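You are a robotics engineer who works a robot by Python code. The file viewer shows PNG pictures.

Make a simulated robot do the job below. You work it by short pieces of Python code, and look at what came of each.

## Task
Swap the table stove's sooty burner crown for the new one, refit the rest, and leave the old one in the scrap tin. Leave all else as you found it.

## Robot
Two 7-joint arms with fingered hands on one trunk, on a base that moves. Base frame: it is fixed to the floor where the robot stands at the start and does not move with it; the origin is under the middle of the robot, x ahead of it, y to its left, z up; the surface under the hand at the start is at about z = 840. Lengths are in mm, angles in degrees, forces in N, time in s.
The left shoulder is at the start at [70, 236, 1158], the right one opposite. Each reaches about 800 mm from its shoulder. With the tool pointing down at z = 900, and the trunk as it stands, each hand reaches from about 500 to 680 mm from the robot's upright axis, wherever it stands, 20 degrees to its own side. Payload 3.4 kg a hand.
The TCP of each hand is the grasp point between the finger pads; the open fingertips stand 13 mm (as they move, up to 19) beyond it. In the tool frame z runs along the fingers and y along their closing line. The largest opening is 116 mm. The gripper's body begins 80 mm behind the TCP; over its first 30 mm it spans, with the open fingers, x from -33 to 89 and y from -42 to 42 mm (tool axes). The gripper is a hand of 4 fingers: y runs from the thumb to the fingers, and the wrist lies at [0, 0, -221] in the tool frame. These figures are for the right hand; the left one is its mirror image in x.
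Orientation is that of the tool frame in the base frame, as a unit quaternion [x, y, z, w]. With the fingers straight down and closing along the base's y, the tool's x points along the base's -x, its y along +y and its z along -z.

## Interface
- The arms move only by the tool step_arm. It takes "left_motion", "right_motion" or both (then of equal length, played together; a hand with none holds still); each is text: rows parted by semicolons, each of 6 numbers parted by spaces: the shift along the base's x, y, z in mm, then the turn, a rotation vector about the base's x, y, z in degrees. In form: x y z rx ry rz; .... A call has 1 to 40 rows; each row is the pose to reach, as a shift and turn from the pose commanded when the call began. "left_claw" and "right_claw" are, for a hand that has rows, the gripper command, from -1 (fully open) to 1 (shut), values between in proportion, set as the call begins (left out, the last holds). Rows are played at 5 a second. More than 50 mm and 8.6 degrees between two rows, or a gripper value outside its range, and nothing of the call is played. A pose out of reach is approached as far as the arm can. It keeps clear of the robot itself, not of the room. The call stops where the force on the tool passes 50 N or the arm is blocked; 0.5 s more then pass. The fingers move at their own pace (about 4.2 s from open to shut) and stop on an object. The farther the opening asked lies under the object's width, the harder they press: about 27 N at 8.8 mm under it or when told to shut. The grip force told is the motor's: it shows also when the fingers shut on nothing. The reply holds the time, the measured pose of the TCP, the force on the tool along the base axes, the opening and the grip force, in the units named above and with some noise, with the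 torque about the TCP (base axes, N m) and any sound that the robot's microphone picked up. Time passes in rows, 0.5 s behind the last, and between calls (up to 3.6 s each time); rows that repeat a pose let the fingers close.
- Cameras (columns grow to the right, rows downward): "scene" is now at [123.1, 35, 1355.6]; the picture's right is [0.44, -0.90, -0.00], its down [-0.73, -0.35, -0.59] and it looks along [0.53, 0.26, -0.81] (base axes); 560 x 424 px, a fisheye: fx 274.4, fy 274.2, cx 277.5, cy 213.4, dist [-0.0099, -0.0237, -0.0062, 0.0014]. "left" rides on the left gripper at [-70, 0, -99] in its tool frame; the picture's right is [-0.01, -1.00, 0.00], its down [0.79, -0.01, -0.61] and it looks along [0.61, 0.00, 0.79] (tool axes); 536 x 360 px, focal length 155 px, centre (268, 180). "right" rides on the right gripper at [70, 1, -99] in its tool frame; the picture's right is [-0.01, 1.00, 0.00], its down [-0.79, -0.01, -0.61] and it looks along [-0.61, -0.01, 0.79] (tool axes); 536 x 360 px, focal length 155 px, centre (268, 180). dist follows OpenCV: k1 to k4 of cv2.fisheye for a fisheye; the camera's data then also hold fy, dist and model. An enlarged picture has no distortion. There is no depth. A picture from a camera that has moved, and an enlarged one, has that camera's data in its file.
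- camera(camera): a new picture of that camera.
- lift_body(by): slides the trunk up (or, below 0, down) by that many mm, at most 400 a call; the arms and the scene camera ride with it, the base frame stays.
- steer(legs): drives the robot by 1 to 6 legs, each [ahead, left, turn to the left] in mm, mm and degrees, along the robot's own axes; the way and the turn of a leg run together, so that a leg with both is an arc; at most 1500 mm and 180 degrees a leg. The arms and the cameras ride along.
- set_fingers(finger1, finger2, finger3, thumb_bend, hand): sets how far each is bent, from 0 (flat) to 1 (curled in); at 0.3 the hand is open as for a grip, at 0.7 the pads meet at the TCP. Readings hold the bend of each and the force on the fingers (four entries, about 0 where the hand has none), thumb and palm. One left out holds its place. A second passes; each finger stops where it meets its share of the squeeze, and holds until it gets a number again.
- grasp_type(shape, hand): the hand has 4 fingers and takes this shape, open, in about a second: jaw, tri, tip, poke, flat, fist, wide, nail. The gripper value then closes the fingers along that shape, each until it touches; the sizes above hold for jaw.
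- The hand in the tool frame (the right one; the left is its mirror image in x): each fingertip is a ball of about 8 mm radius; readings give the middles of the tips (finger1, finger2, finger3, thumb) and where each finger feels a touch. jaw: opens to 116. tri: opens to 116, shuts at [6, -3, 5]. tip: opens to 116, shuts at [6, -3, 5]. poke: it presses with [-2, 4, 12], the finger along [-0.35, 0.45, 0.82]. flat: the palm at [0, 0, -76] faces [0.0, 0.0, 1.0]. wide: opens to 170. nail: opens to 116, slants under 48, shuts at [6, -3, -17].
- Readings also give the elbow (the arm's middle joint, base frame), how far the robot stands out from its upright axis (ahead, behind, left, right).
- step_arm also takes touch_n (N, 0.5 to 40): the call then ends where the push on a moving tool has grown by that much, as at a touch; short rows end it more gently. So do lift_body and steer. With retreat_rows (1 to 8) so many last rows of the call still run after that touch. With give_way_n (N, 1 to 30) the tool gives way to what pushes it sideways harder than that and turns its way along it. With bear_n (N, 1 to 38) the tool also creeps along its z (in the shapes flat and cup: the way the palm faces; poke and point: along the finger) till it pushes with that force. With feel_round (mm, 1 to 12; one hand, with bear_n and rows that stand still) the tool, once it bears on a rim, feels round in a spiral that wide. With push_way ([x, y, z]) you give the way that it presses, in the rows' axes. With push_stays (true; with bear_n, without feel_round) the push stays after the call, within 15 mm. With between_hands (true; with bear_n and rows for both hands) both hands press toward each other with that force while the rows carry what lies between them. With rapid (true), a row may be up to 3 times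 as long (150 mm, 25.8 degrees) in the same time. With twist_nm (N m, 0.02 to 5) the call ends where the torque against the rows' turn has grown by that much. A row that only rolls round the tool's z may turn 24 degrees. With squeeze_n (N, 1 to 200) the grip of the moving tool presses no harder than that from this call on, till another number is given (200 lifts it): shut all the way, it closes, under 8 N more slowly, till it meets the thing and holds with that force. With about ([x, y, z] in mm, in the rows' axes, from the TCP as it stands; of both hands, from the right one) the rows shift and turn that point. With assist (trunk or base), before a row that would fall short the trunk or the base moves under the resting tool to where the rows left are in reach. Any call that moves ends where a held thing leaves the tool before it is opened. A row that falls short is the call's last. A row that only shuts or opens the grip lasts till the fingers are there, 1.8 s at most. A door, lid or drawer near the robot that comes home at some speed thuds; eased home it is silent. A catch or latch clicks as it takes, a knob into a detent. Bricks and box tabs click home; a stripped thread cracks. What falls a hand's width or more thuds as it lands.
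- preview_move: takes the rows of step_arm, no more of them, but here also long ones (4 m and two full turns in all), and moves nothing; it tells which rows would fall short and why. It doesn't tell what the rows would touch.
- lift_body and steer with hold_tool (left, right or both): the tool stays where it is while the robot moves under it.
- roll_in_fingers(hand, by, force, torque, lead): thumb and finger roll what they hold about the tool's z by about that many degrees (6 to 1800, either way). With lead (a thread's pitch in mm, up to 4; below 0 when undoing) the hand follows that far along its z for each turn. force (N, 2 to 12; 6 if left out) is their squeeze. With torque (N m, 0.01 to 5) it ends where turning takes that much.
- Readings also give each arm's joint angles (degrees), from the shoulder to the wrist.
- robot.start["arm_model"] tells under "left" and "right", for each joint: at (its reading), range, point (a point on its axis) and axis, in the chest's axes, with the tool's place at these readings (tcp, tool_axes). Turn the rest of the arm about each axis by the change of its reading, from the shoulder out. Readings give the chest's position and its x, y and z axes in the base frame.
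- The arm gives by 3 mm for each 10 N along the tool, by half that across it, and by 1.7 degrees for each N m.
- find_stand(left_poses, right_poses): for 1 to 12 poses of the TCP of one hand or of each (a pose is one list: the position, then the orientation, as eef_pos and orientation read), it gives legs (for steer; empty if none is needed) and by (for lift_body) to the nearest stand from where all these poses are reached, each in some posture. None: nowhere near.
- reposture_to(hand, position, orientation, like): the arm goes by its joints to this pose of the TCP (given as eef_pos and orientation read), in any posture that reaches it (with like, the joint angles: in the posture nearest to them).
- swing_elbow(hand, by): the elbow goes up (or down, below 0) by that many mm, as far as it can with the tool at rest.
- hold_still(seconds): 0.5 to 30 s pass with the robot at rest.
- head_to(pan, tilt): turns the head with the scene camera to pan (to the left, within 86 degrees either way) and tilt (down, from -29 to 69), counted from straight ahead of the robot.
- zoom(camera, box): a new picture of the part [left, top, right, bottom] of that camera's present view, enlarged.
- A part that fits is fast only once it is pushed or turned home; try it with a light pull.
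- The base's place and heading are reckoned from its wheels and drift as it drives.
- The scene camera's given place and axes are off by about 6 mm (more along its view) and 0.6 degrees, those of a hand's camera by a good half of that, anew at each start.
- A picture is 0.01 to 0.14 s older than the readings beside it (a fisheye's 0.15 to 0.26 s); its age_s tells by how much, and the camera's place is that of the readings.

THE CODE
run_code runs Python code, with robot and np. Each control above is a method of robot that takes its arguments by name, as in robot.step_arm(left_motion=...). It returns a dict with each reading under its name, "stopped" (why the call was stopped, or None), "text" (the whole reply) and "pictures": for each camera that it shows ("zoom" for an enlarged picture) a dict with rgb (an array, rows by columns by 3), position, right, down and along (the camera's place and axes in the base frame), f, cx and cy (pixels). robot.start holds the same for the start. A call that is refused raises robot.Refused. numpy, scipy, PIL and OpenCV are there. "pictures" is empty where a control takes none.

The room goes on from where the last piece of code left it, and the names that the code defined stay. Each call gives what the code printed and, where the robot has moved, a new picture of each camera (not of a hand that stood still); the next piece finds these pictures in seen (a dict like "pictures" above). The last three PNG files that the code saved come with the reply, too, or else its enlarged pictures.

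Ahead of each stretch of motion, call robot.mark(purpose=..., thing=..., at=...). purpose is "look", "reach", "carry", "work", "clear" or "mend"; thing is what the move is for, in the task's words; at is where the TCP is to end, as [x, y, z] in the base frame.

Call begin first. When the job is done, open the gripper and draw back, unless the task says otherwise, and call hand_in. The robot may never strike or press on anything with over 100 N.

Request:
begin()

```text
The code runs in /workdir/runs/start0.
time_s: 0.0
left_eef_pos: [370.3, 256.1, 1095.0]
left_orientation: [-0.001, 1.0, -0.001, -0.001]
left_wrist_force: [0.1, -0.3, 0.1]
left_torque: [0.04, 0.01, -0.04]
left_grip_width: 115.8
left_finger_force: 0.0
left_shape: jaw
left_bend: [0.3, 0.3, 0.3, 0.3]
left_finger forces: [0.0, 0.0, 0.1, 0.0, 0.0, 0.0]
left_fingertips: [[-18.9, 66.2, 4.1], [19.5, 65.5, 5.0], [19.1, -65.8, 4.3], [-18.7, -65.5, 4.7]]
left_joint angles: [94.3, 65.4, -63.1, 120.4, 108.4, -115.2, 149.6]
left_elbow: [209.5, 474.4, 1180.9]
right_eef_pos: [561.8, -94.8, 1142.8]
right_orientation: [0.0, 1.0, -0.001, -0.001]
right_wrist_force: [-0.2, 0.0, 0.7]
right_torque: [-0.02, 0.0, 0.01]
right_grip_width: 116.0
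right_finger_force: 0.2
right_shape: jaw
right_bend: [0.3, 0.3, 0.3, 0.3]
right_finger forces: [0.0, 0.0, 0.1, 0.0, 0.0, 0.1]
right_fingertips: [[19.2, 66.0, 5.1], [-18.7, 66.6, 5.1], [-18.9, -65.6, 5.3], [19.2, -65.7, 5.2]]
right_joint angles: [104.6, 10.0, -71.4, 49.6, -92.4, 115.2, 131.5]
right_elbow: [331.0, -256.8, 1234.6]
trunk travel left (down, up): [-665.0, 275.0]
robot x, y, heading: [0.3, 2.7, -0.1]
stands out: [612.0, 263.0, 546.0, 330.0]
chest position: [3.5, 0.6, 1158.6]
chest axes: [[1.0, 0.0, -0.0029], [0.0, 1.0, -0.0009], [0.0029, 0.0009, 1.0]]
head pan, tilt: [26.0, 53.7]
at 0 s; pictures: scene, right, left
```

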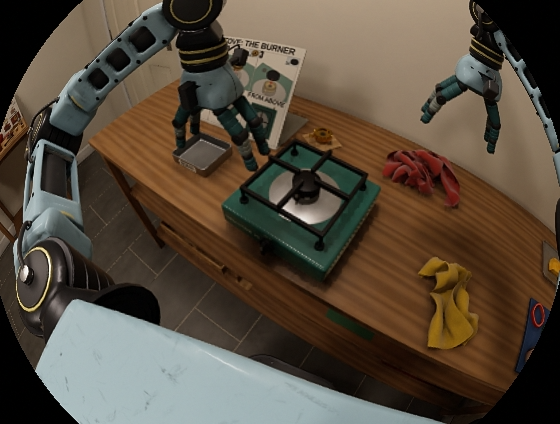

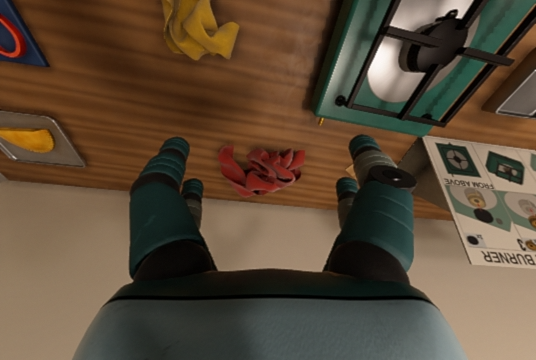

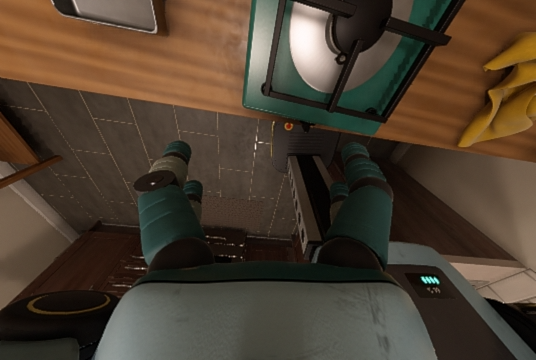

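```python
from PIL import Image
import os, json
print(os.getcwd())
print(robot.start.keys())
def save(p,name,scale=1):
    im=Image.fromarray(np.asarray(p['rgb']).astype(np.uint8))
    if scale!=1: im=im.resize((int(im.width*scale),int(im.height*scale)),Image.LANCZOS)
    im.save(name)
z1=robot.zoom(camera='scene',box=[205,25,325,155])['pictures']['zoom']; save(z1,'z1.png')
z2=robot.zoom(camera='scene',box=[210,115,390,290])['pictures']['zoom']; save(z2,'z2.png')
z3=robot.zoom(camera='right',box=[410,130,536,280])['pictures']['zoom']; save(z3,'z3.png')
print({k:(v if k!='rgb' else v.shape) for k,v in z1.items()})
print({k:(v if k!='rgb' else v.shape) for k,v in robot.start['pictures']['scene'].items()})
print(robot.start['arm_model'])
```

```text
/workdir/runs/start0
dict_keys(['stopped', 'text', 'time_s', 'left_eef_pos', 'left_orientation', 'left_wrist_force', 'left_torque', 'left_grip_width', 'left_finger_force', 'left_shape', 'left_bend', 'left_finger forces', 'left_fingertips', 'left_joint angles', 'left_elbow', 'right_eef_pos', 'right_orientation', 'right_wrist_force', 'right_torque', 'right_grip_width', 'right_finger_force', 'right_shape', 'right_bend', 'right_finger forces', 'right_fingertips', 'right_joint angles', 'right_elbow', 'trunk travel left (down, up)', 'robot x, y, heading', 'stands out', 'chest position', 'chest axes', 'head pan, tilt', 'pictures', 'arm_model'])
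{'position': array([ 123.1,   35. , 1355.6]), 'right': array([ 4.385e-01, -8.987e-01, -5.000e-04]), 'down': array([-0.7262, -0.354 , -0.5894]), 'along': array([ 0.5295,  0.2588, -0.8079]), 'f': 865.8, 'cx': 331.4, 'cy': 747.2, 'age_s': 0.233, 'rgb': (560, 560, 3)}
{'position': array([ 123.1,   35. , 1355.6]), 'right': array([ 4.385e-01, -8.987e-01, -5.000e-04]), 'down': array([-0.7262, -0.354 , -0.5894]), 'along': array([ 0.5295,  0.2588, -0.8079]), 'f': 274.4, 'cx': 277.5, 'cy': 213.4, 'fy': 274.2, 'dist': array([-0.0099, -0.0237, -0.0062,  0.0014]), 'model': 'fisheye', 'age_s': 0.233, 'rgb': (424, 560, 3)}
{'left': {'at': [94.34, 65.36, -63.05, 120.36, 108.37, -115.18, 149.62], 'range': [[-66.0, 170.0], [-23.0, 147.0], [-147.0, 147.0], [2.0, 144.0], [-164.0, 164.0], [-115.0, 115.0], [-172.0, 172.0]], 'point': [[66.6, 168.1, 0.4], [66.6, 235.0, 0.5], [100.7, 309.6, 3.3], [202.4, 473.0, 24.4], [268.2, 414.3, 74.3], [362.4, 253.2, 162.5], [362.6, 253.2, 107.5]], 'axis': [[0.0, -1.0, -0.0009], [-0.0785, -0.0009, 0.9969], [-0.4156, -0.9089, -0.0336], [0.4807, -0.1881, -0.8565], [-0.4563, 0.7804, -0.4275], [-0.8622, -0.5066, -0.0046], [-0.0051, -0.0004, 1.0]], 'slides': [False, False, False, False, False, False, False], 'tcp': [363.5, 253.3, -58.9], 'tool_axes': [[-1.0, -0.0011, -0.0051], [-0.0011, 1.0, 0.0004], [0.0051, 0.0004, -1.0]]}, 'right': {'at': [104.61, 9.96, -71.42, 49.61, -92.45, 115.22, 131.5], 'range': [[-66.0, 170.0], [-23.0, 147.0], [-147.0, 147.0], [2.0, 144.0], [-164.0, 164.0], [-115.0, 115.0], [-172.0, 172.0]], 'point': [[66.6, -170.2, 0.1], [66.6, -237.1, 0.1], [144.8, -251.4, 20.7], [329.3, -257.8, 78.8], [414.3, -220.8, 119.5], [553.8, -97.2, 208.2], [554.1, -97.2, 153.2]], 'axis': [[0.0, -1.0, -0.0009], [0.2551, 0.0009, -0.9669], [0.9523, -0.1732, 0.2511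], [-0.2951, -0.3147, 0.9022], [0.676, 0.5986, 0.4299], [-0.6621, 0.7494, -0.0025], [0.0047, 0.0009, -1.0]], 'slides': [False, False, False, False, False, False, False], 'tcp': [554.8, -97.0, -13.2], 'tool_axes': [[-1.0, 0.0007, -0.0047], [0.0007, 1.0, 0.0009], [0.0047, 0.0009, -1.0]]}}
at 0 s; pictures: z1.png, z2.png, z3.png
```

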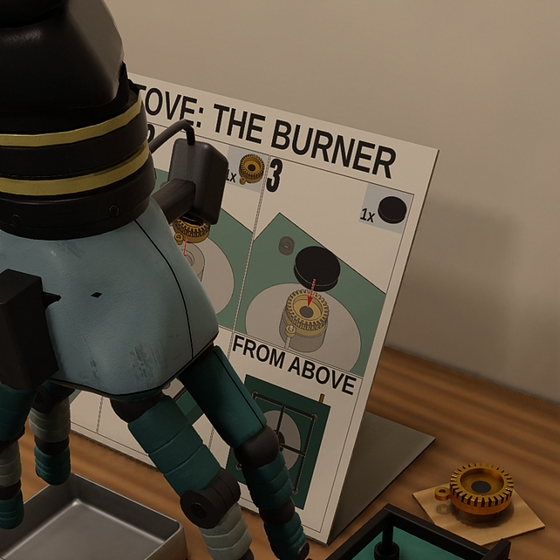

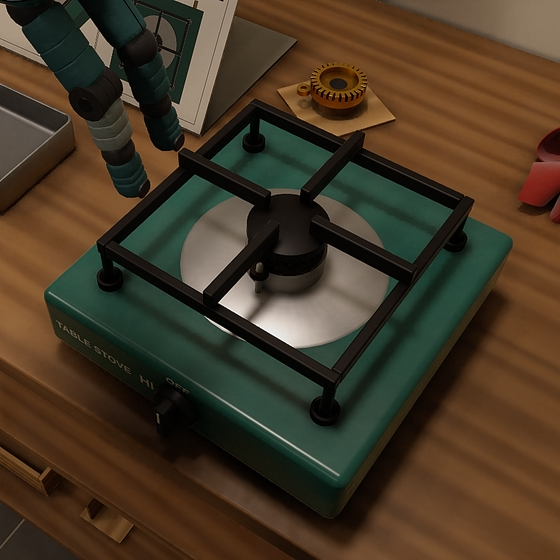

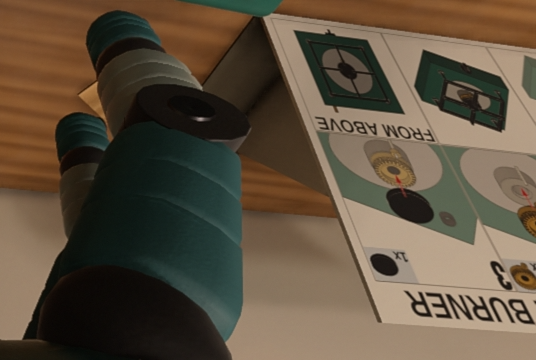

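```python
zb=robot.zoom(camera='scene',box=[280,160,335,215])['pictures']['zoom']; save(zb,'z1.png',1.5)
zc=robot.zoom(camera='scene',box=[298,112,346,160])['pictures']['zoom']; save(zc,'z2.png',1.5)
zr=robot.zoom(camera='right',box=[370,0,520,100])['pictures']['zoom']; save(zr,'z3.png',1.5)
```

```text
at 0 s; pictures: z1.png, z2.png, z3.png
```

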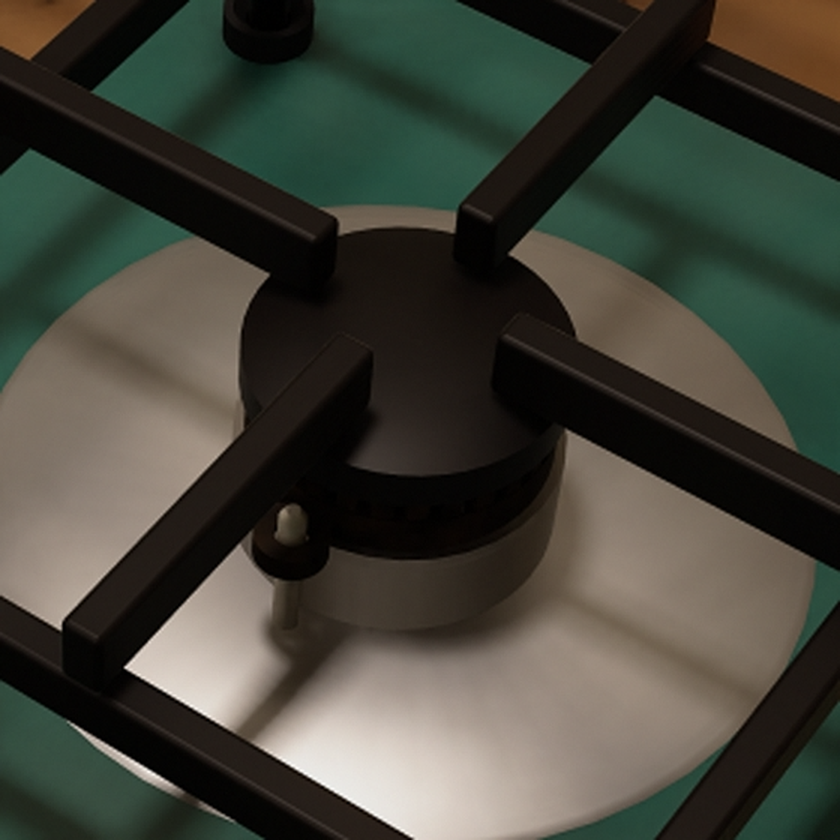

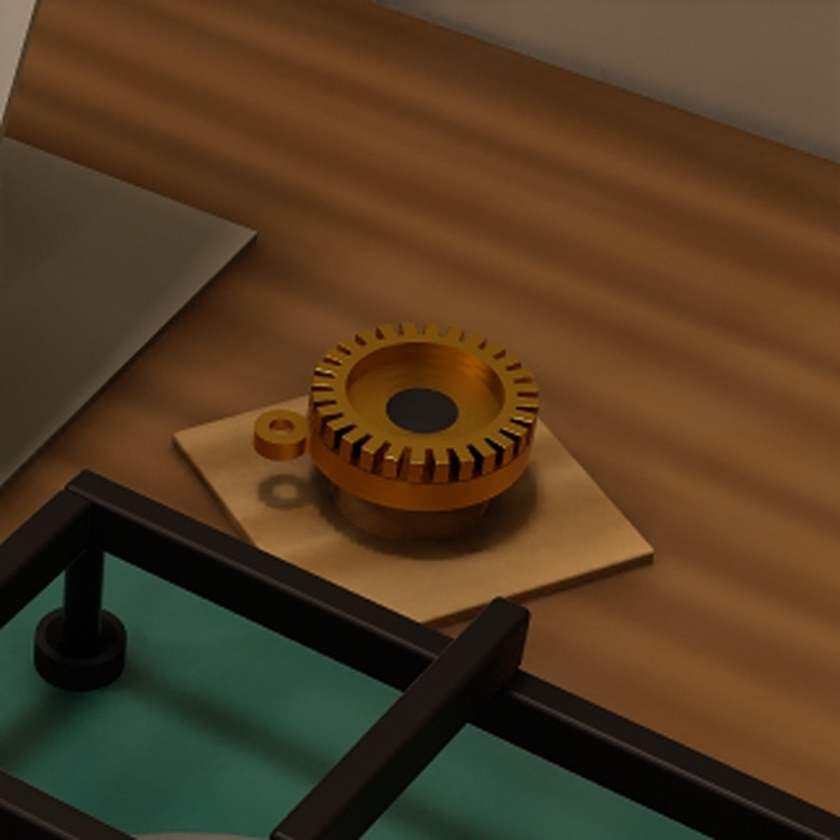

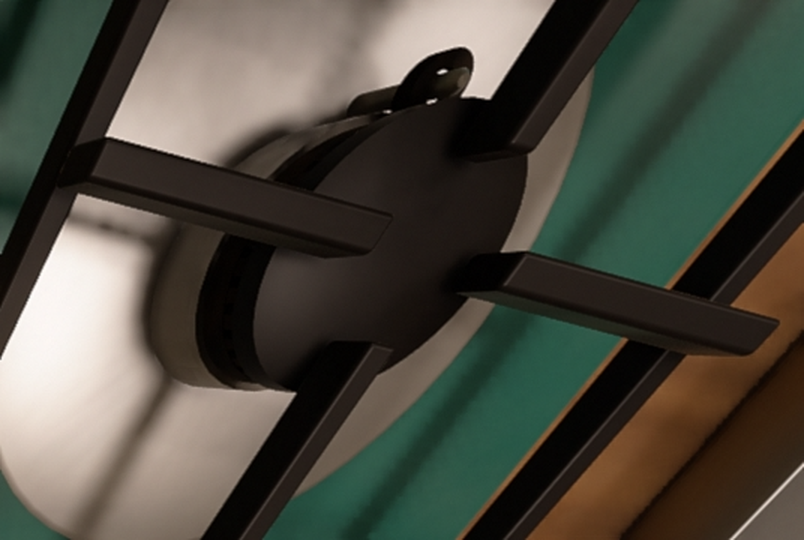

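```python
import cv2
from scipy.spatial.transform import Rotation as R
from scipy.optimize import least_squares
def ray(p,u,v):
    if p.get('model')=='fisheye':
        K=np.array([[p['f'],0,p['cx']],[0,p['fy'],p['cy']],[0,0,1.]])
        xy=cv2.fisheye.undistortPoints(np.array([[[u,v]]],float),K,np.array(p['dist'],float))[0,0]
        x,y=xy
    else:
        x=(u-p['cx'])/p['f']; y=(v-p['cy'])/p['f']
    d=x*np.array(p['right'])+y*np.array(p['down'])+np.array(p['along'])
    return np.array(p['position'],float), d/np.linalg.norm(d)
def onz(p,u,v,z):
    o,d=ray(p,u,v); return o+d*(z-o[2])/d[2]
def proj(p,X):
    X=np.atleast_2d(np.array(X,float))-np.array(p['position'])
    c=np.stack([X@np.array(p['right']),X@np.array(p['down']),X@np.array(p['along'])],1)
    if p.get('model')=='fisheye':
        K=np.array([[p['f'],0,p['cx']],[0,p['fy'],p['cy']],[0,0,1.]])
        return cv2.fisheye.projectPoints(c.reshape(-1,1,3),np.zeros(3),np.zeros(3),K,np.array(p['dist'],float))[0].reshape(-1,2)
    return np.stack([p['cx']+p['f']*c[:,0]/c[:,2],p['cy']+p['f']*c[:,1]/c[:,2]],1)
def tri(obs):
    A=np.zeros((3,3));b=np.zeros(3);rs=[]
    for p,u,v in obs:
        o,d=ray(p,u,v);M=np.eye(3)-np.outer(d,d);A+=M;b+=M@o;rs.append((o,M))
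    X=np.linalg.solve(A,b)
    return X,[round(float(np.linalg.norm(M@(X-o))),1) for o,M in rs]
def scaled(p,s):
    q=dict(p); im=Image.fromarray(np.asarray(p['rgb']).astype(np.uint8))
    q['rgb']=np.array(im.resize((int(round(im.width*s)),int(round(im.height*s))),Image.LANCZOS))
    q['f']=p['f']*s; q['cx']=(p['cx']+.5)*s-.5; q['cy']=(p['cy']+.5)*s-.5
    if 'fy' in p: q['fy']=p['fy']*s
    return q
def Z(cam,box,s=1.5,gam=1.0):
    q=scaled(robot.zoom(camera=cam,box=[int(b) for b in box])['pictures']['zoom'],s)
    if gam!=1: q['rgb']=(255*(q['rgb']/255.)**gam).astype(np.uint8)
    return q
np.set_printoptions(precision=1,suppress=True,linewidth=160)
S0=Z('scene',[225,125,385,265],2,0.7); save(S0,'z1.png')
R0=Z('right',[300,0,536,150],2,0.7); save(R0,'z2.png')
L0=Z('left',[230,0,470,150],2,0.7); save(L0,'z3.png')
for p in (S0,R0,L0): print(p['rgb'].shape,p['f'],p['cx'],p['cy'],p['position'])
```

```text
(1120, 1120, 3) 1771.0 356.3 695.9 [ 123.1   35.  1355.6]
(720, 1072, 3) 702.4 -144.9 818.1 [ 492.   -95.  1240.3]
(720, 1072, 3) 690.8 170.3 804.5 [ 440.5  256.3 1195.9]
at 0 s; pictures: z1.png, z2.png, z3.png
```

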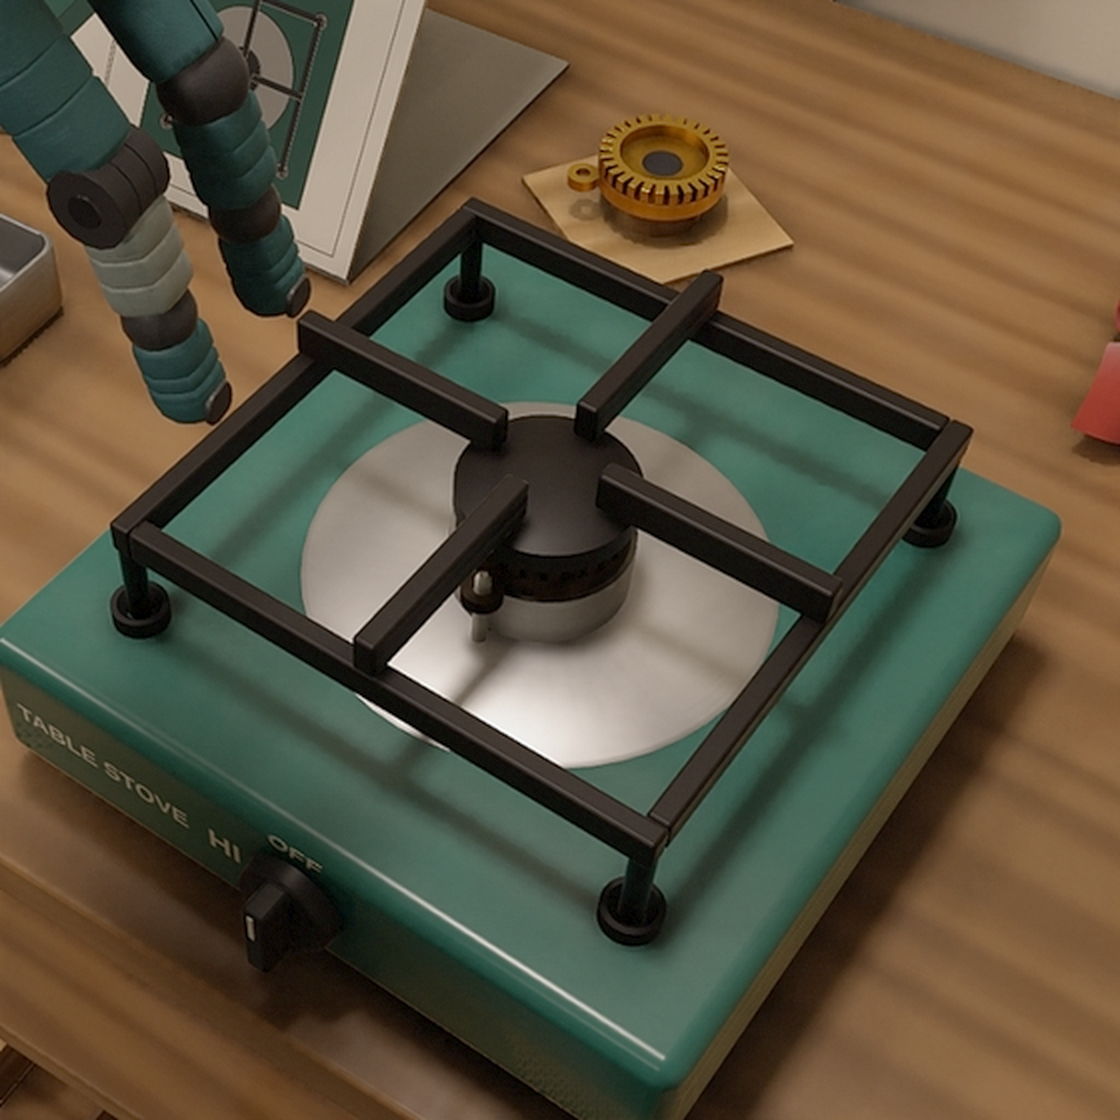

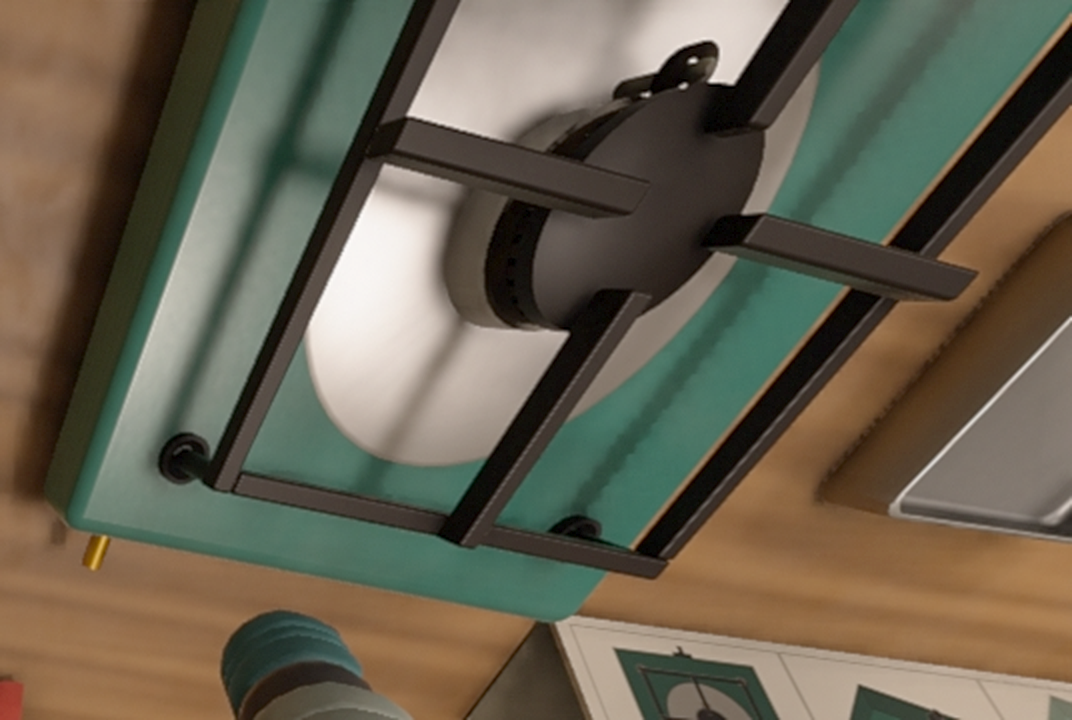

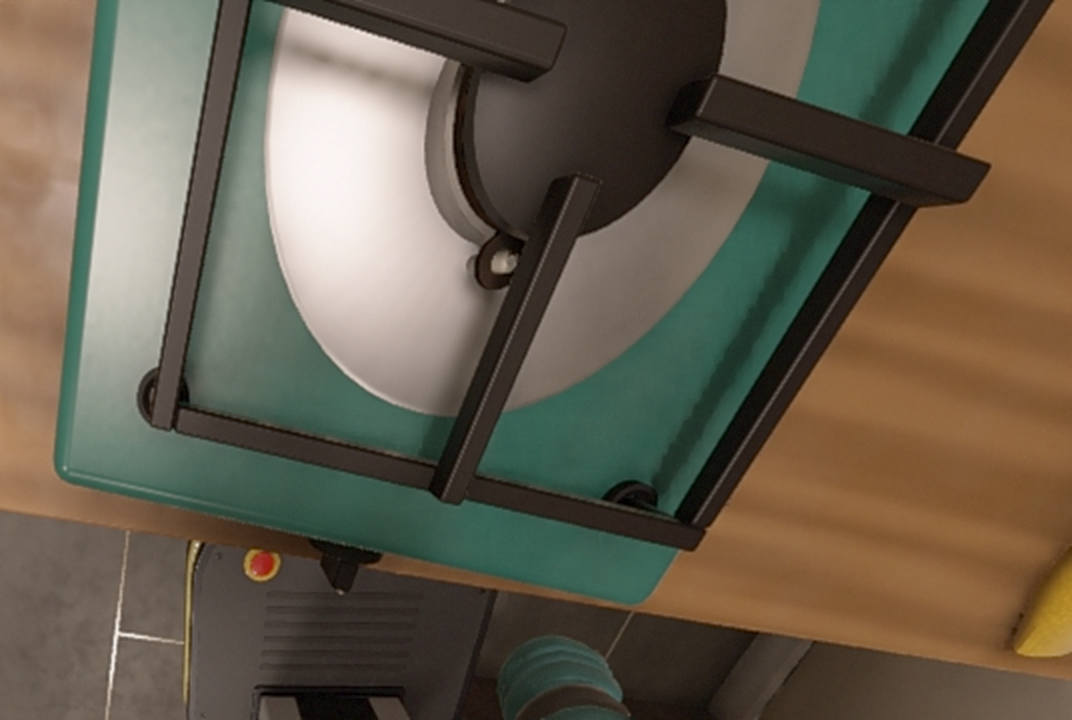

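```python
lm={'front_in':[(S0,519,481),(R0,757,125),(L0,588,178)],
'front_out':[(S0,364,641),(L0,452,500)],
'right_in':[(S0,606,467),(R0,640,199),(L0,704,97)],
'right_out':[(S0,838,586),(R0,397,135),(L0,980,181)],
'left_in':[(S0,502,415),(R0,754,229),(L0,561,47)],
'left_out':[(S0,304,314),(R0,966,286)],
'back_in':[(S0,586,404),(R0,641,294)],
'back_out':[(S0,714,272),(R0,467,545)],
'FL':[(S0,112,523),(L0,153,428)],'FR':[(S0,655,842),(L0,696,550)],
'BR':[(S0,972,430),(R0,215,489)],'BL':[(S0,471,198),(R0,655,578)],
'ign':[(S0,483,574),(L0,505,263),(R0,712,68)],
'cupFL':[(S0,140,605),(L0,163,397)],'cupFR':[(S0,631,906),(L0,632,502)],
'cupBR':[(S0,930,519),(R0,185,458)],'cupBL':[(S0,469,294),(R0,577,531)]}
P0={}
for k,o in lm.items():
    X,e=tri(o);P0[k]=X;print(k,X,e)
sc=robot.start['pictures']['scene']
for n,(u,v) in dict(tableFL=(91,143),tableBL=(178,81),tableF1=(240,265),tableF2=(400,345),tableB=(400,141),tableB2=(540,233),red1=(385,165),red2=(460,205),red3=(440,155),yel1=(420,272),yel2=(470,270),yel3=(430,347),yel4=(477,330),cardR=(276,152),cardBackR=(308,120),tinFR=(207,179),tinBR=(232,155),tinFL=(176,163)).items():
    print(n,onz(sc,u,v,840))
print('crown',onz(S0,663,151,860),onz(S0,662,205,842))
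for u,v in [(523,179),(793,243)]: print(onz(S0,u,v,842))
```

```text
front_in [461.4 151.4 972.9] [4.0, 1.3, 3.5]
front_out [389.  166.2 973.1] [3.3, 3.3]
right_in [476.2 129.9 973.3] [4.4, 1.2, 3.9]
right_out [462.4  55.  972.5] [4.4, 1.5, 3.9]
left_in [483.  166.2 974. ] [4.0, 1.0, 3.5]
left_out [496.  235.3 978.2] [0.2, 0.2]
back_in [497.3 140.9 978.1] [0.8, 0.8]
back_out [569.9 126.  978.6] [0.7, 0.7]
FL [405.6 257.3 961. ] [3.2, 3.2]
FR [370.9  73.6 959.8] [3.9, 3.9]
BR [552.7  34.8 964.9] [0.1, 0.1]
BL [587.2 217.7 964.2] [0.3, 0.3]
ign [445.9 155.2 945. ] [4.7, 4.2, 1.3]
cupFL [408.8 254.4 920.2] [3.3, 3.3]
cupFR [375.5  75.7 917.9] [3.1, 3.1]
cupBR [549.2  37.  926.8] [0.4, 0.4]
cupBL [579.7 212.8 928.2] [1.1, 1.1]
tableFL [448.4 980.1 840. ]
tableBL [930.  929.2 840. ]
tableF1 [307.4 212.  840. ]
tableF2 [ 279.9 -154.1  840. ]
tableB [900.1 -31.3 840. ]
tableB2 [ 783.4 -652.7  840. ]
red1 [752.3  -2.7 840. ]
red2 [ 716.1 -255.3  840. ]
red3 [ 913.7 -179.8  840. ]
yel1 [ 454.8 -156.6  840. ]
yel2 [ 513.3 -298.8  840. ]
yel3 [ 295.3 -223.9  840. ]
yel4 [ 365.6 -346.   840. ]
cardR [653.2 298.7 840. ]
cardBackR [847.3 276.9 840. ]
tinFR [480.6 417.1 840. ]
tinBR [589.  406.3 840. ]
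tinFL [494.6 542.6 840. ]
crown [778.6 202.7 860. ] [765.7 195.8 842. ]
[755.3 259.1 842. ]
[766.4 134.8 842. ]
at 0 s; pictures: none, as the robot has not moved
```

```python
S1=Z('scene',[160,20,330,190],2,0.7); save(S1,'z1.png')
R1=Z('right',[336,60,536,290],2,0.7); save(R1,'z2.png')
L1=Z('left',[0,0,536,360],2,0.6); save(L1,'z3.png')
```

```text
at 0 s; pictures: z1.png, z2.png, z3.png
```

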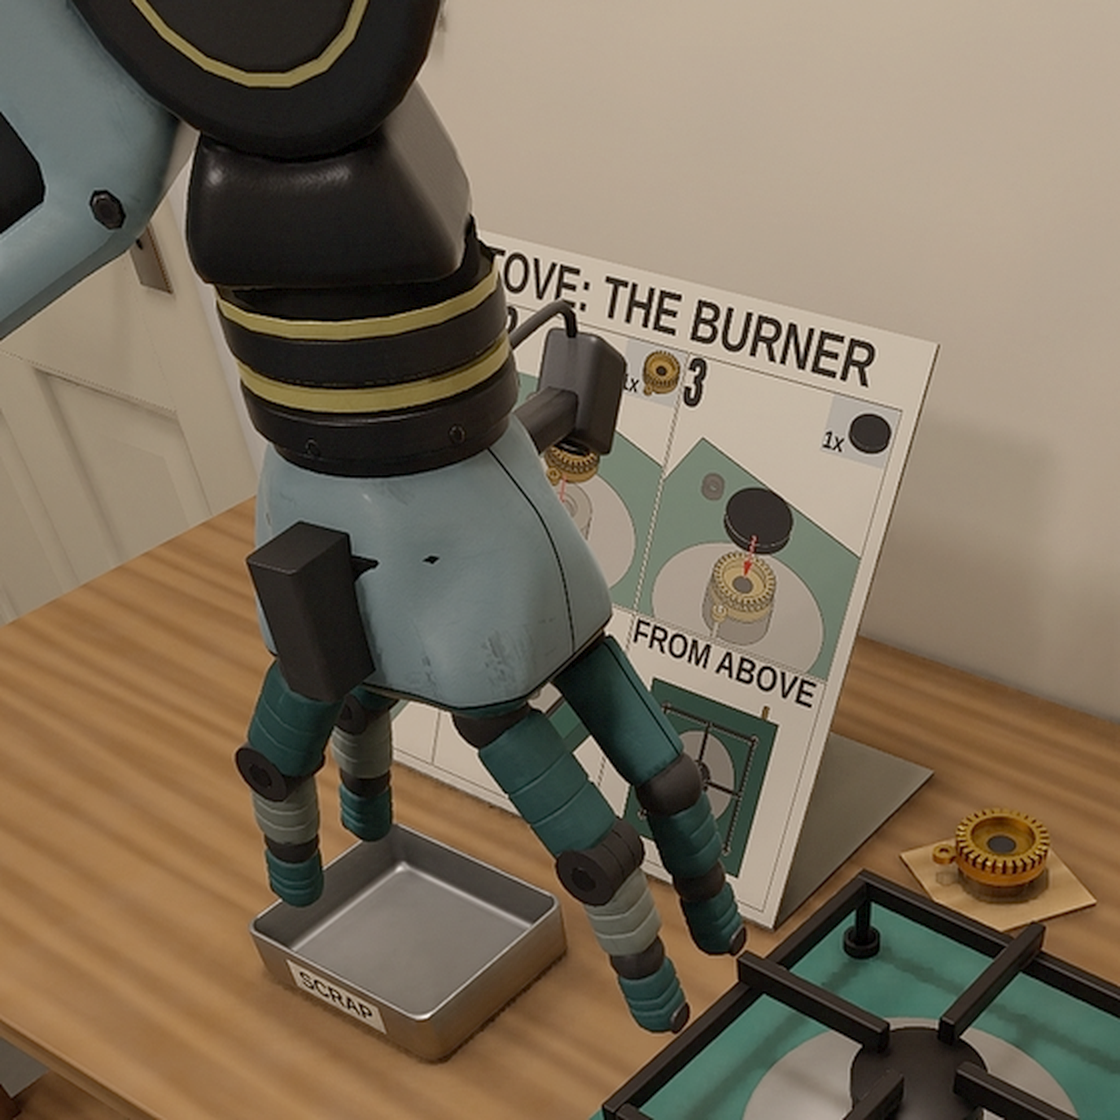

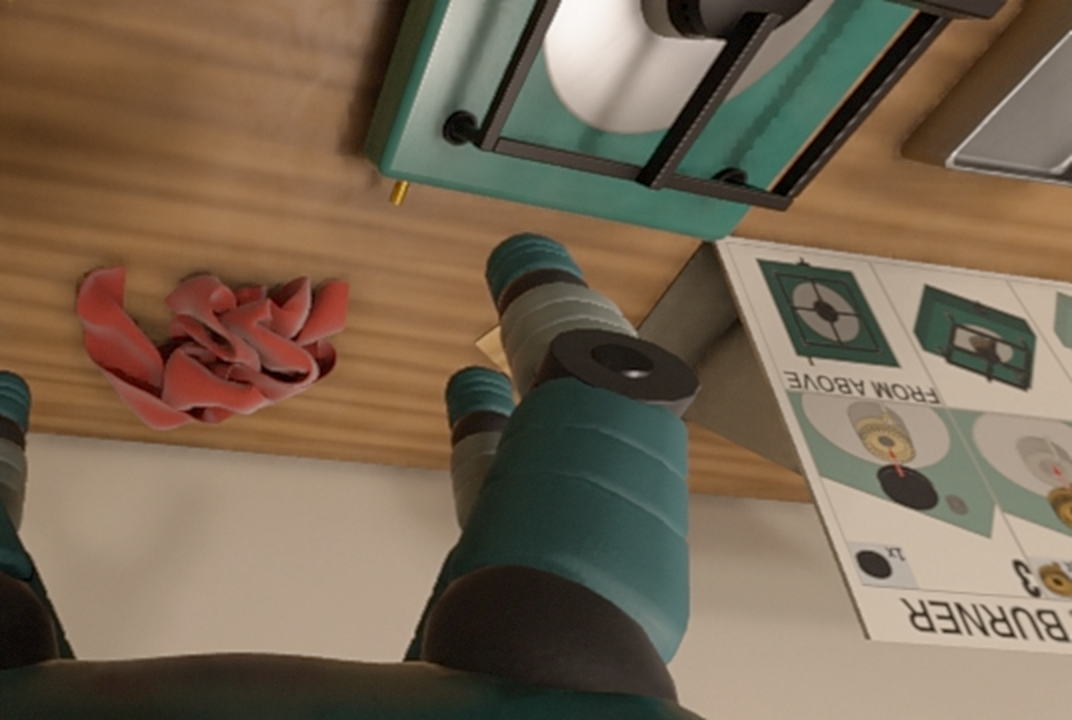

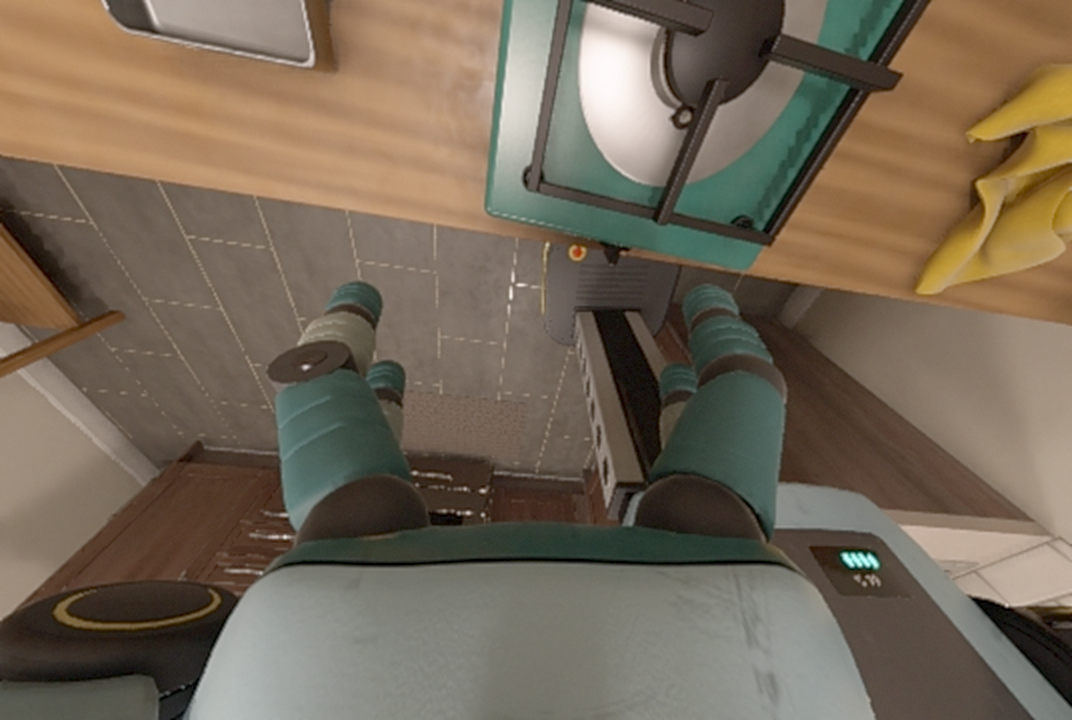

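```python
lm={'cardTR':[(S1,937,344),(R1,869,638)],'cardBR':[(S1,772,929),(R1,722,238)],
'tinBRtop':[(S1,559,897),(R1,949,166)],'tinFRtop':[(S1,422,1024),(L1,311,66)],'tinFLtop':[(S1,250,924),(L1,110,27)],
'tinFRbot':[(S1,437,1062),(L1,333,68)],'tinBRbot':[(S1,567,945),(R1,903,153)],
'matR':[(S1,1097,902),(R1,475,343)],'stoveBR':[(S0,1057,517),(R0,73,526)],'stoveFR':[(S0,672,1085),(L0,640,602)]}
for k,o in lm.items():
    X,e=tri(o);P0[k]=X;print(k,X,e)
st=robot.start
def pose(r,h): return np.array(r[h+'_eef_pos'],float),R.from_quat(r[h+'_orientation'])
p,q=pose(st,'left')
print(proj(S1,p+q.apply(st['left_fingertips'])))
print(proj(L1,p+q.apply(st['left_fingertips'])))
AM=st['arm_model']
def fk(h,qd):
    m=AM[h];Rm=np.eye(3);t=np.zeros(3);pts=[]
    for i in range(7):
        a=np.array(m['axis'][i]);a=a/np.linalg.norm(a);pt=np.array(m['point'][i])
        pts.append(Rm@pt+t)
        Ri=R.from_rotvec(a*np.radians(qd[i]-m['at'][i])).as_matrix()
        t=t+Rm@(pt-Ri@pt);Rm=Rm@Ri
    return Rm@np.array(m['tcp'])+t, Rm@np.array(m['tool_axes']).T, np.array(pts)
DOWN=R.from_quat([0,1,0,0])
def ori(yaw): return R.from_euler('z',yaw,degrees=True)*DOWN
def PQ(p,yaw): return [float(x) for x in p]+[float(x) for x in ori(yaw).as_quat()]
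c=onz(S0,663,154,866); l=onz(S0,584,170,859); print(c,l,np.degrees(np.arctan2(*(l-c)[[1,0]])),np.linalg.norm((l-c)[:2]))
for ys,yn in ((-12,-65),(168,115)):
    print(robot.find_stand(left_poses=[PQ([479,147,945],ys),PQ([479,147,1020],ys),PQ([535,470,865],ys),PQ([772,200,860],yn),PQ([772,200,980],yn),PQ([420,385,855],ys)],right_poses=[PQ([479,147,968],-12),PQ([479,147,1040],-12),PQ([540,-170,1040],-12)]))
```

```text
cardTR [ 792.8  277.9 1107. ] [1.0, 1.0]
cardBR [642.2 294.8 860.6] [3.1, 3.1]
tinBRtop [583.9 397.6 886.2] [0.2, 0.2]
tinFRtop [474.3 419.7 877.2] [4.0, 4.0]
tinFLtop [490.1 541.4 888.2] [4.0, 4.0]
tinFRbot [476.4 419.1 846.4] [3.5, 3.5]
tinBRbot [581.6 396.3 855.5] [1.6, 1.6]
matR [747.3 131.3 856.9] [0.6, 0.6]
stoveBR [577.6  -0.6 917.5] [0.2, 0.2]
stoveFR [333.5  48.1 908.5] [4.4, 4.4]
[[ 357.1  815.4]
 [ 285.9  885.1]
 [ 645.5 1008.9]
 [ 705.2  931.8]]
[[354.9 296.9]
 [387.3 375.1]
 [681.1 376.8]
 [709.4 298.9]]
[768.7 200.  866. ] [752.  229.9 859. ] 119.25680919234591 34.272762437842545
{'stopped': None, 'text': 'legs: None\nby: None', 'legs': None, 'by': None, 'pictures': {}}
{'stopped': None, 'text': 'legs: None\nby: None', 'legs': None, 'by': None, 'pictures': {}}
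at 0 s; pictures: scene
```

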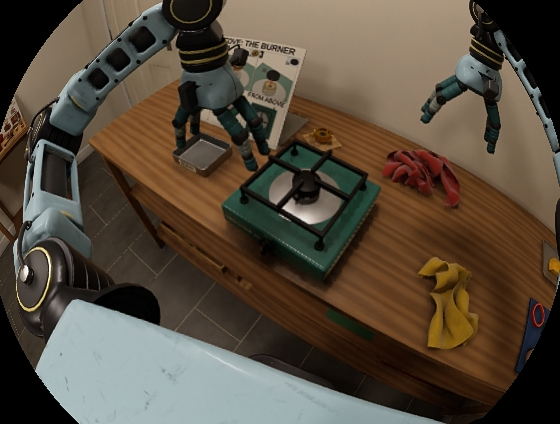

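```python
def ik(h,p,Rq,chest,head=0,q0=None,margin=2,n=6,seed=0):
    m=AM[h];rg=np.array(m['range']);Rc=R.from_euler('z',head,degrees=True)
    pt=Rc.inv().apply(np.array(p,float)-chest);Rt=(Rc.inv()*Rq).as_matrix()
    rs=np.random.RandomState(seed);best=None
    def f(q):
        t,Rm,_=fk(h,q);return np.r_[t-pt,200*R.from_matrix(Rm@Rt.T).as_rotvec()]
    for k in range(n):
        s=np.array(q0 if q0 is not None else m['at'],float)+(rs.randn(7)*30 if k else 0)
        s=np.clip(s,rg[:,0]+margin+.1,rg[:,1]-margin-.1)
        r=least_squares(f,s,bounds=(rg[:,0]+margin,rg[:,1]-margin),max_nfev=40)
        if best is None or r.cost<best.cost: best=r
        if r.cost<0.5:break
    return best.x,np.sqrt(2*best.cost),Rc.apply(fk(h,best.x)[2][3])+chest
Lp=[([479,147,945],-12),([479,147,1010],-12),([535,470,870],-12),([768,200,865],-61),([768,200,960],-61),([420,385,860],-12)]
Rp=[([479,147,968],-12),([479,147,1030],-12),([540,-170,1030],-12)]
for lp in Lp: print(lp,robot.find_stand(left_poses=[PQ(*lp)])['text'].replace('\n',' '))
for lp in Rp: print(lp,robot.find_stand(right_poses=[PQ(*lp)])['text'].replace('\n',' '))
print(robot.find_stand(left_poses=[PQ(*lp) for lp in Lp])['text'])
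print(robot.find_stand(right_poses=[PQ(*lp) for lp in Rp])['text'])
for ch in ([153,0,1158],[153,0,1220]):
    print(ch)
    for h,L in (('left',Lp),('right',Rp)):
        for p_,y_ in L:
            q,e,el=ik(h,p_,ori(y_),np.array(ch,float),n=3);print(h,p_,q,round(e,1),el)
```

```text
([479, 147, 945], -12) legs: [] by: 0.0
([479, 147, 1010], -12) legs: [] by: 0.0
([535, 470, 870], -12) legs: [[75.0, 75.0, 0.0]] by: 0.0
([768, 200, 865], -61) legs: [[75.0, 75.0, 0.0], [0.0, 0.0, -60.0]] by: 0.0
([768, 200, 960], -61) legs: [[75.0, 75.0, 0.0], [0.0, 0.0, -60.0]] by: 0.0
([420, 385, 860], -12) legs: [] by: 0.0
([479, 147, 968], -12) legs: [[75.0, 75.0, 0.0]] by: 0.0
([479, 147, 1030], -12) legs: [[75.0, 75.0, 0.0]] by: 0.0
([540, -170, 1030], -12) legs: [[0.0, 0.0, 15.0]] by: 0.0
legs: [[75.0, 75.0, 0.0], [0.0, 0.0, -60.0]]
by: -200.0
legs: [[75.0, 75.0, 0.0]]
by: 0.0
[153, 0, 1158]
left [479, 147, 945] [ 83.3  54.3 -81.8 135.3  89.4 -94.7 158.6] 0.0 [ 401.3  440.8 1141.8]
left [479, 147, 1010] [  84.    51.6  -68.5  133.1   99.1 -104.7  160. ] 0.1 [ 410.5  432.9 1149.8]
left [535, 470, 870] [ 54.8  91.7 -67.5 104.3  87.9 -77.9  91. ] 0.9 [ 241.   509.2 1157.1]
left [768, 200, 865] [ 75.1  19.4 -72.1  45.7  71.2 -89.3  53.3] 0.0 [ 480.2  300.1 1099.2]
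left [768, 200, 960] [ 87.7  21.5 -79.4  48.5  82.  -96.   55.4] 0.0 [ 484.5  308.9 1153.8]
left [420, 385, 860] [ 46.8 111.9 -72.  138.5  82.4 -63.5 109. ] 2.2 [ 169.6  499.  1217.4]
right [479, 147, 968] [ 140.3  -21.  -124.1   87.5  -23.8   54.8  170. ] 13.5 [ 389.1 -117.2 1338.4]
right [479, 147, 1030] [ 147.3  -21.  -121.2   82.6  -19.5   64.3  170. ] 1.4 [ 364.9 -116.5 1358. ]
right [540, -170, 1030] [ 125.1   50.6 -110.8  119.5  -67.5   86.   166. ] 0.6 [ 384.1 -431.6 1261.7]
[153, 0, 1220]
left [479, 147, 945] [ 55.3  52.  -67.4 134.1  71.4 -99.7 154.1] 1.6 [ 381.8  434.3 1122.4]
left [479, 147, 1010] [ 87.9  54.6 -85.7 135.2  91.1 -92.7 158.6] 0.0 [ 401.3  441.5 1216.6]
left [535, 470, 870] [ 47.4  87.4 -69.2 100.9  82.9 -69.7  92.8] 4.0 [ 255.5  507.1 1201.7]
left [768, 200, 865] [ 63.2  26.4 -67.8  60.8  62.7 -81.3  58.1] 28.0 [ 453.9  333.  1114.9]
left [768, 200, 960] [ 79.8  20.9 -76.   47.9  76.2 -91.3  54.7] 0.0 [ 482.3  306.6 1181.3]
left [420, 385, 860] [ 48.  103.4 -83.9 132.7  71.4 -58.6 113.1] 1.0 [ 194.9  507.7 1246.9]
right [479, 147, 968] [ 129.8  -21.  -127.4   88.   -30.3   48.4  170. ] 26.4 [ 420.2 -118.  1365.8]
right [479, 147, 1030] [ 140.3  -21.  -124.1   87.5  -23.8   54.8  170. ] 13.5 [ 389.1 -117.2 1400.4]
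right [540, -170, 1030] [104.   53.6 -99.2 122.5 -81.8  87.5 170. ] 0.0 [ 400.  -440.7 1260.6]
at 0 s; pictures: scene
```

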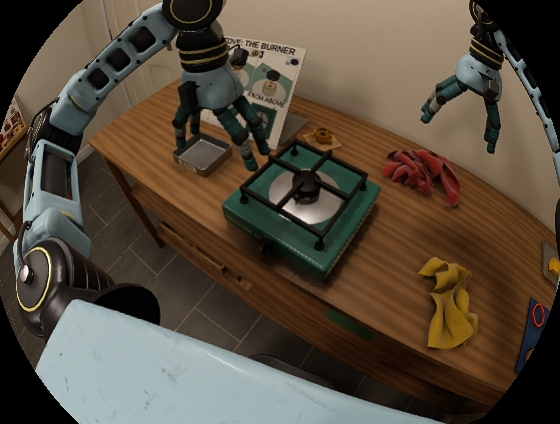

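```python
def ony(p,u,v,y):
    o,d=ray(p,u,v); return o+d*(y-o[1])/d[1]
print('display',ony(L1,858,570,0),'chest bottom',ony(L1,790,483,0),'column',ony(L1,660,480,0),ony(L1,610,311,0),ony(L1,635,400,0),'base',ony(L1,613,262,0))
for uv in [(250,357),(270,355),(300,368),(330,385)]: print(onz(sc,*uv,200),onz(sc,*uv,100))
print('chest top',onz(sc,75,300,1230),onz(sc,470,416,1230))
print('apron',[onz(sc,*uv,720) for uv in [(165,245),(240,305),(310,345),(400,388)]])
S2=Z('scene',[140,200,420,424],2,0.55); save(S2,'z1.png')
L2=Z('left',[240,100,480,320],2,0.55); save(L2,'z2.png')
for pp in ([700,236,900],[740,236,900],[780,236,900]): print(robot.find_stand(left_poses=[PQ(pp,-60)])['text'].replace('\n',' '))
```

```text
display [ 164.2    0.  1104.2] chest bottom [ 158.8    0.  1026.7] column [-127.     0.   848.9] [-56.5   0.  271.3] [-109.4    0.   639.4] base [ 86.9   0.  206.8]
[180.3 188.2 200. ] [185.3 201.4 100. ]
[225.6 119.6 200. ] [234.5 126.9 100. ]
[226.9 -14.6 200. ] [235.8 -18.9 100. ]
[ 206.1 -158.3  200. ] [ 213.3 -175.   100. ]
chest top [  98.6  153.1 1230. ] [ 132.3  -71.3 1230. ]
apron [array([302.2, 474.6, 720. ]), array([256.3, 200.2, 720. ]), array([239.4,  10. , 720. ]), array([ 212.7, -237.6,  720. ])]
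legs: [[75.0, 75.0, 0.0], [0.0, 0.0, -30.0]] by: 0.0
legs: [[75.0, 75.0, 0.0], [0.0, 0.0, -60.0]] by: 0.0
legs: [[75.0, 150.0, 0.0], [0.0, 0.0, -60.0]] by: 0.0
at 0 s; pictures: scene, z1.png, z2.png
```

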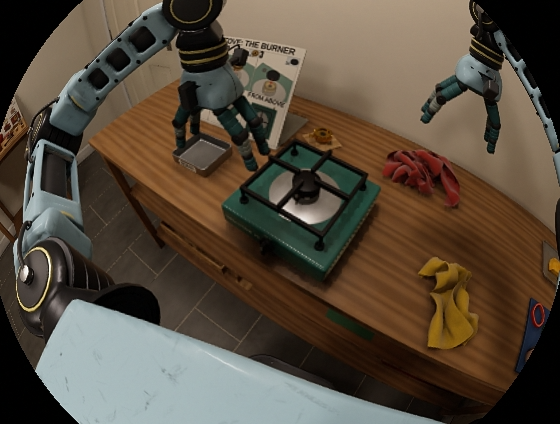

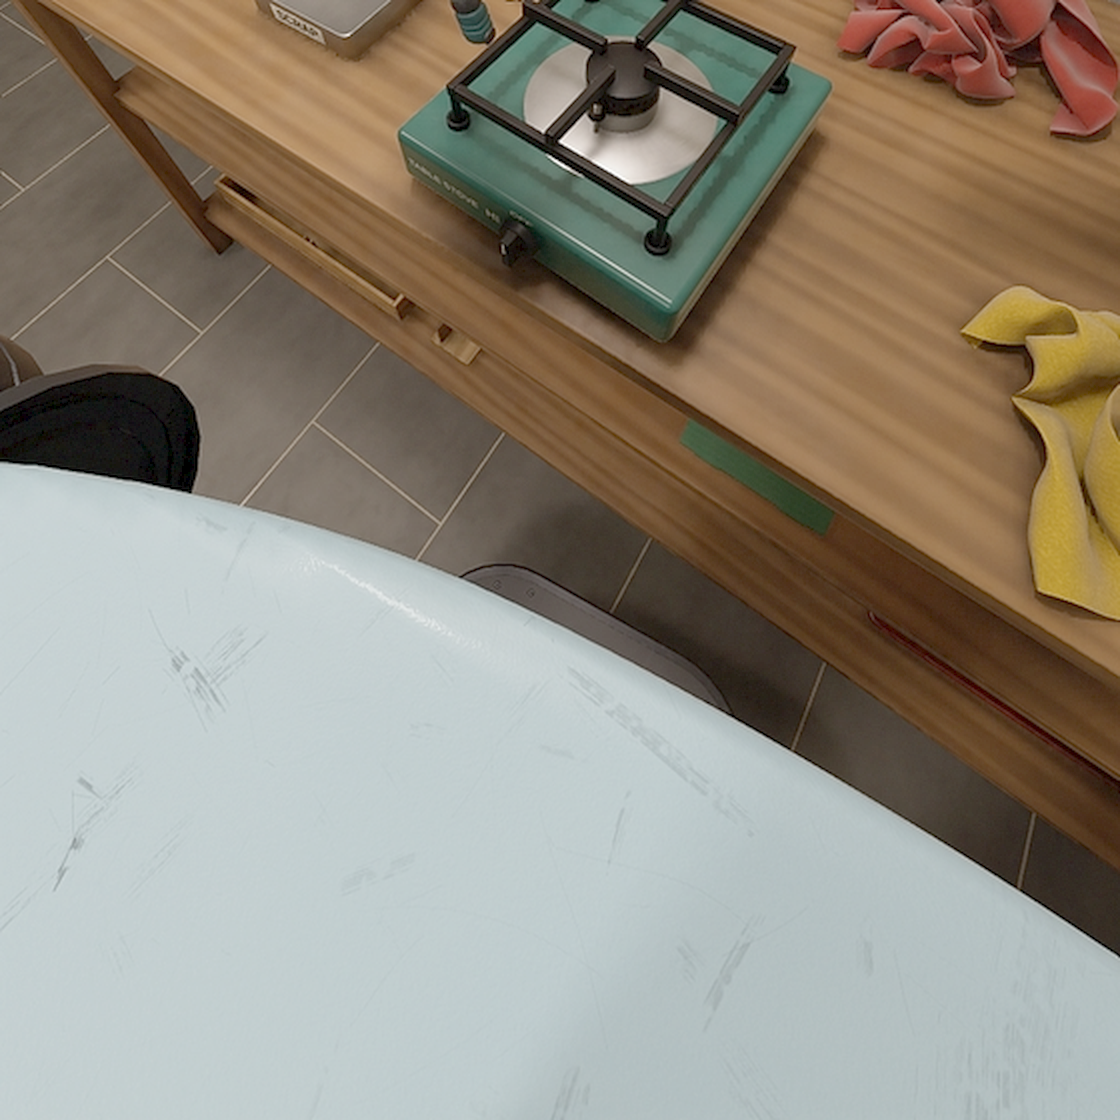

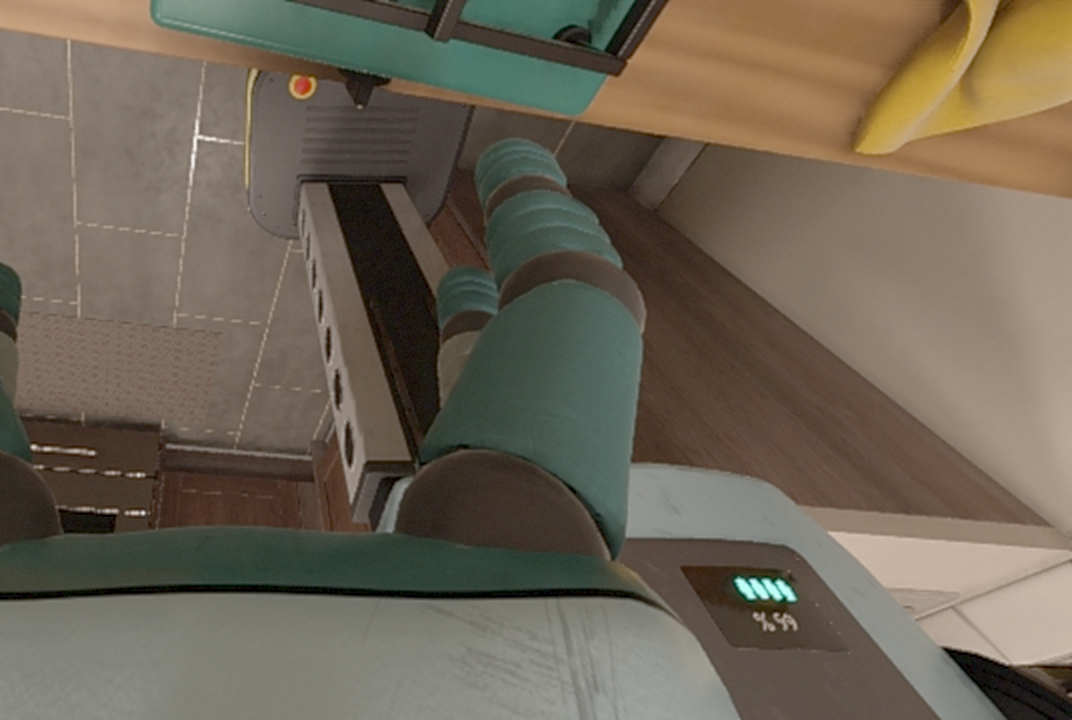

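```python
leg=onz(S2,220,253,0);print('leg',leg)
def atxy(p,u,v,xy):
    o,d=ray(p,u,v);t=np.dot(np.array(xy[:2])-o[:2],d[:2])/np.dot(d[:2],d[:2]);return o+t*d
print('shelf at leg',atxy(S2,207,212,leg),atxy(S2,209,221,leg))
for z in (130,170,210):
    E=np.array([onz(S2,u,v,z) for u,v in [(270,264),(500,433),(650,538),(825,661),(1032,811),(1119,872)]])
    k=np.polyfit(E[:,1],E[:,0],1);print(z,np.degrees(np.arctan(k[0])),k[1],E[:,:2].tolist()[2])
E=np.array([onz(S2,u,v,845) for u,v in [(100,30),(400,232),(690,415),(830,505),(1119,682)]]);k=np.polyfit(E[:,1],E[:,0],1);print('top edge',np.degrees(np.arctan(k[0])),k[1])
for z in (200,250,300):
    print(z,'scene',[onz(S2,u,v,z)[:2].round().tolist() for u,v in [(463,575),(490,564),(530,568),(610,611),(690,659),(720,688),(734,715)]])
    print(z,'left',[onz(L2,u,v,z)[:2].round().tolist() for u,v in [(258,70),(251,120),(250,190),(262,225),(290,238),(432,222),(455,175),(472,110)]])
```

```text
leg [477.  978.9   0. ]
shelf at leg [501.5 969.  136.8] [495.3 971.7 109.6]
130 8.004278317898763 353.3039212792144 [348.3924142110486, -29.643073891935302]
170 8.004278317898773 345.6301120227487 [341.0395286297481, -27.533312994678923]
210 8.004278317898773 337.9563027662829 [333.68664304844754, -25.42355209742255]
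top edge 8.302019627550933 300.2118379907857
200 scene [[178.0, 192.0], [206.0, 164.0], [227.0, 112.0], [229.0, -9.0], [226.0, -125.0], [214.0, -170.0], [195.0, -194.0]]
200 left [[143.0, 205.0], [43.0, 216.0], [-119.0, 214.0], [-212.0, 183.0], [-248.0, 114.0], [-200.0, -215.0], [-78.0, -235.0], [68.0, -230.0]]
250 scene [[176.0, 185.0], [203.0, 159.0], [222.0, 108.0], [224.0, -7.0], [221.0, -118.0], [210.0, -161.0], [192.0, -184.0]]
250 left [[158.0, 208.0], [63.0, 218.0], [-91.0, 216.0], [-179.0, 187.0], [-214.0, 121.0], [-168.0, -191.0], [-52.0, -211.0], [87.0, -205.0]]
300 scene [[173.0, 178.0], [199.0, 153.0], [218.0, 105.0], [220.0, -5.0], [217.0, -111.0], [206.0, -152.0], [189.0, -174.0]]
300 left [[173.0, 211.0], [83.0, 220.0], [-62.0, 218.0], [-146.0, 190.0], [-179.0, 129.0], [-136.0, -168.0], [-26.0, -186.0], [106.0, -181.0]]
at 0 s; pictures: none, as the robot has not moved
```

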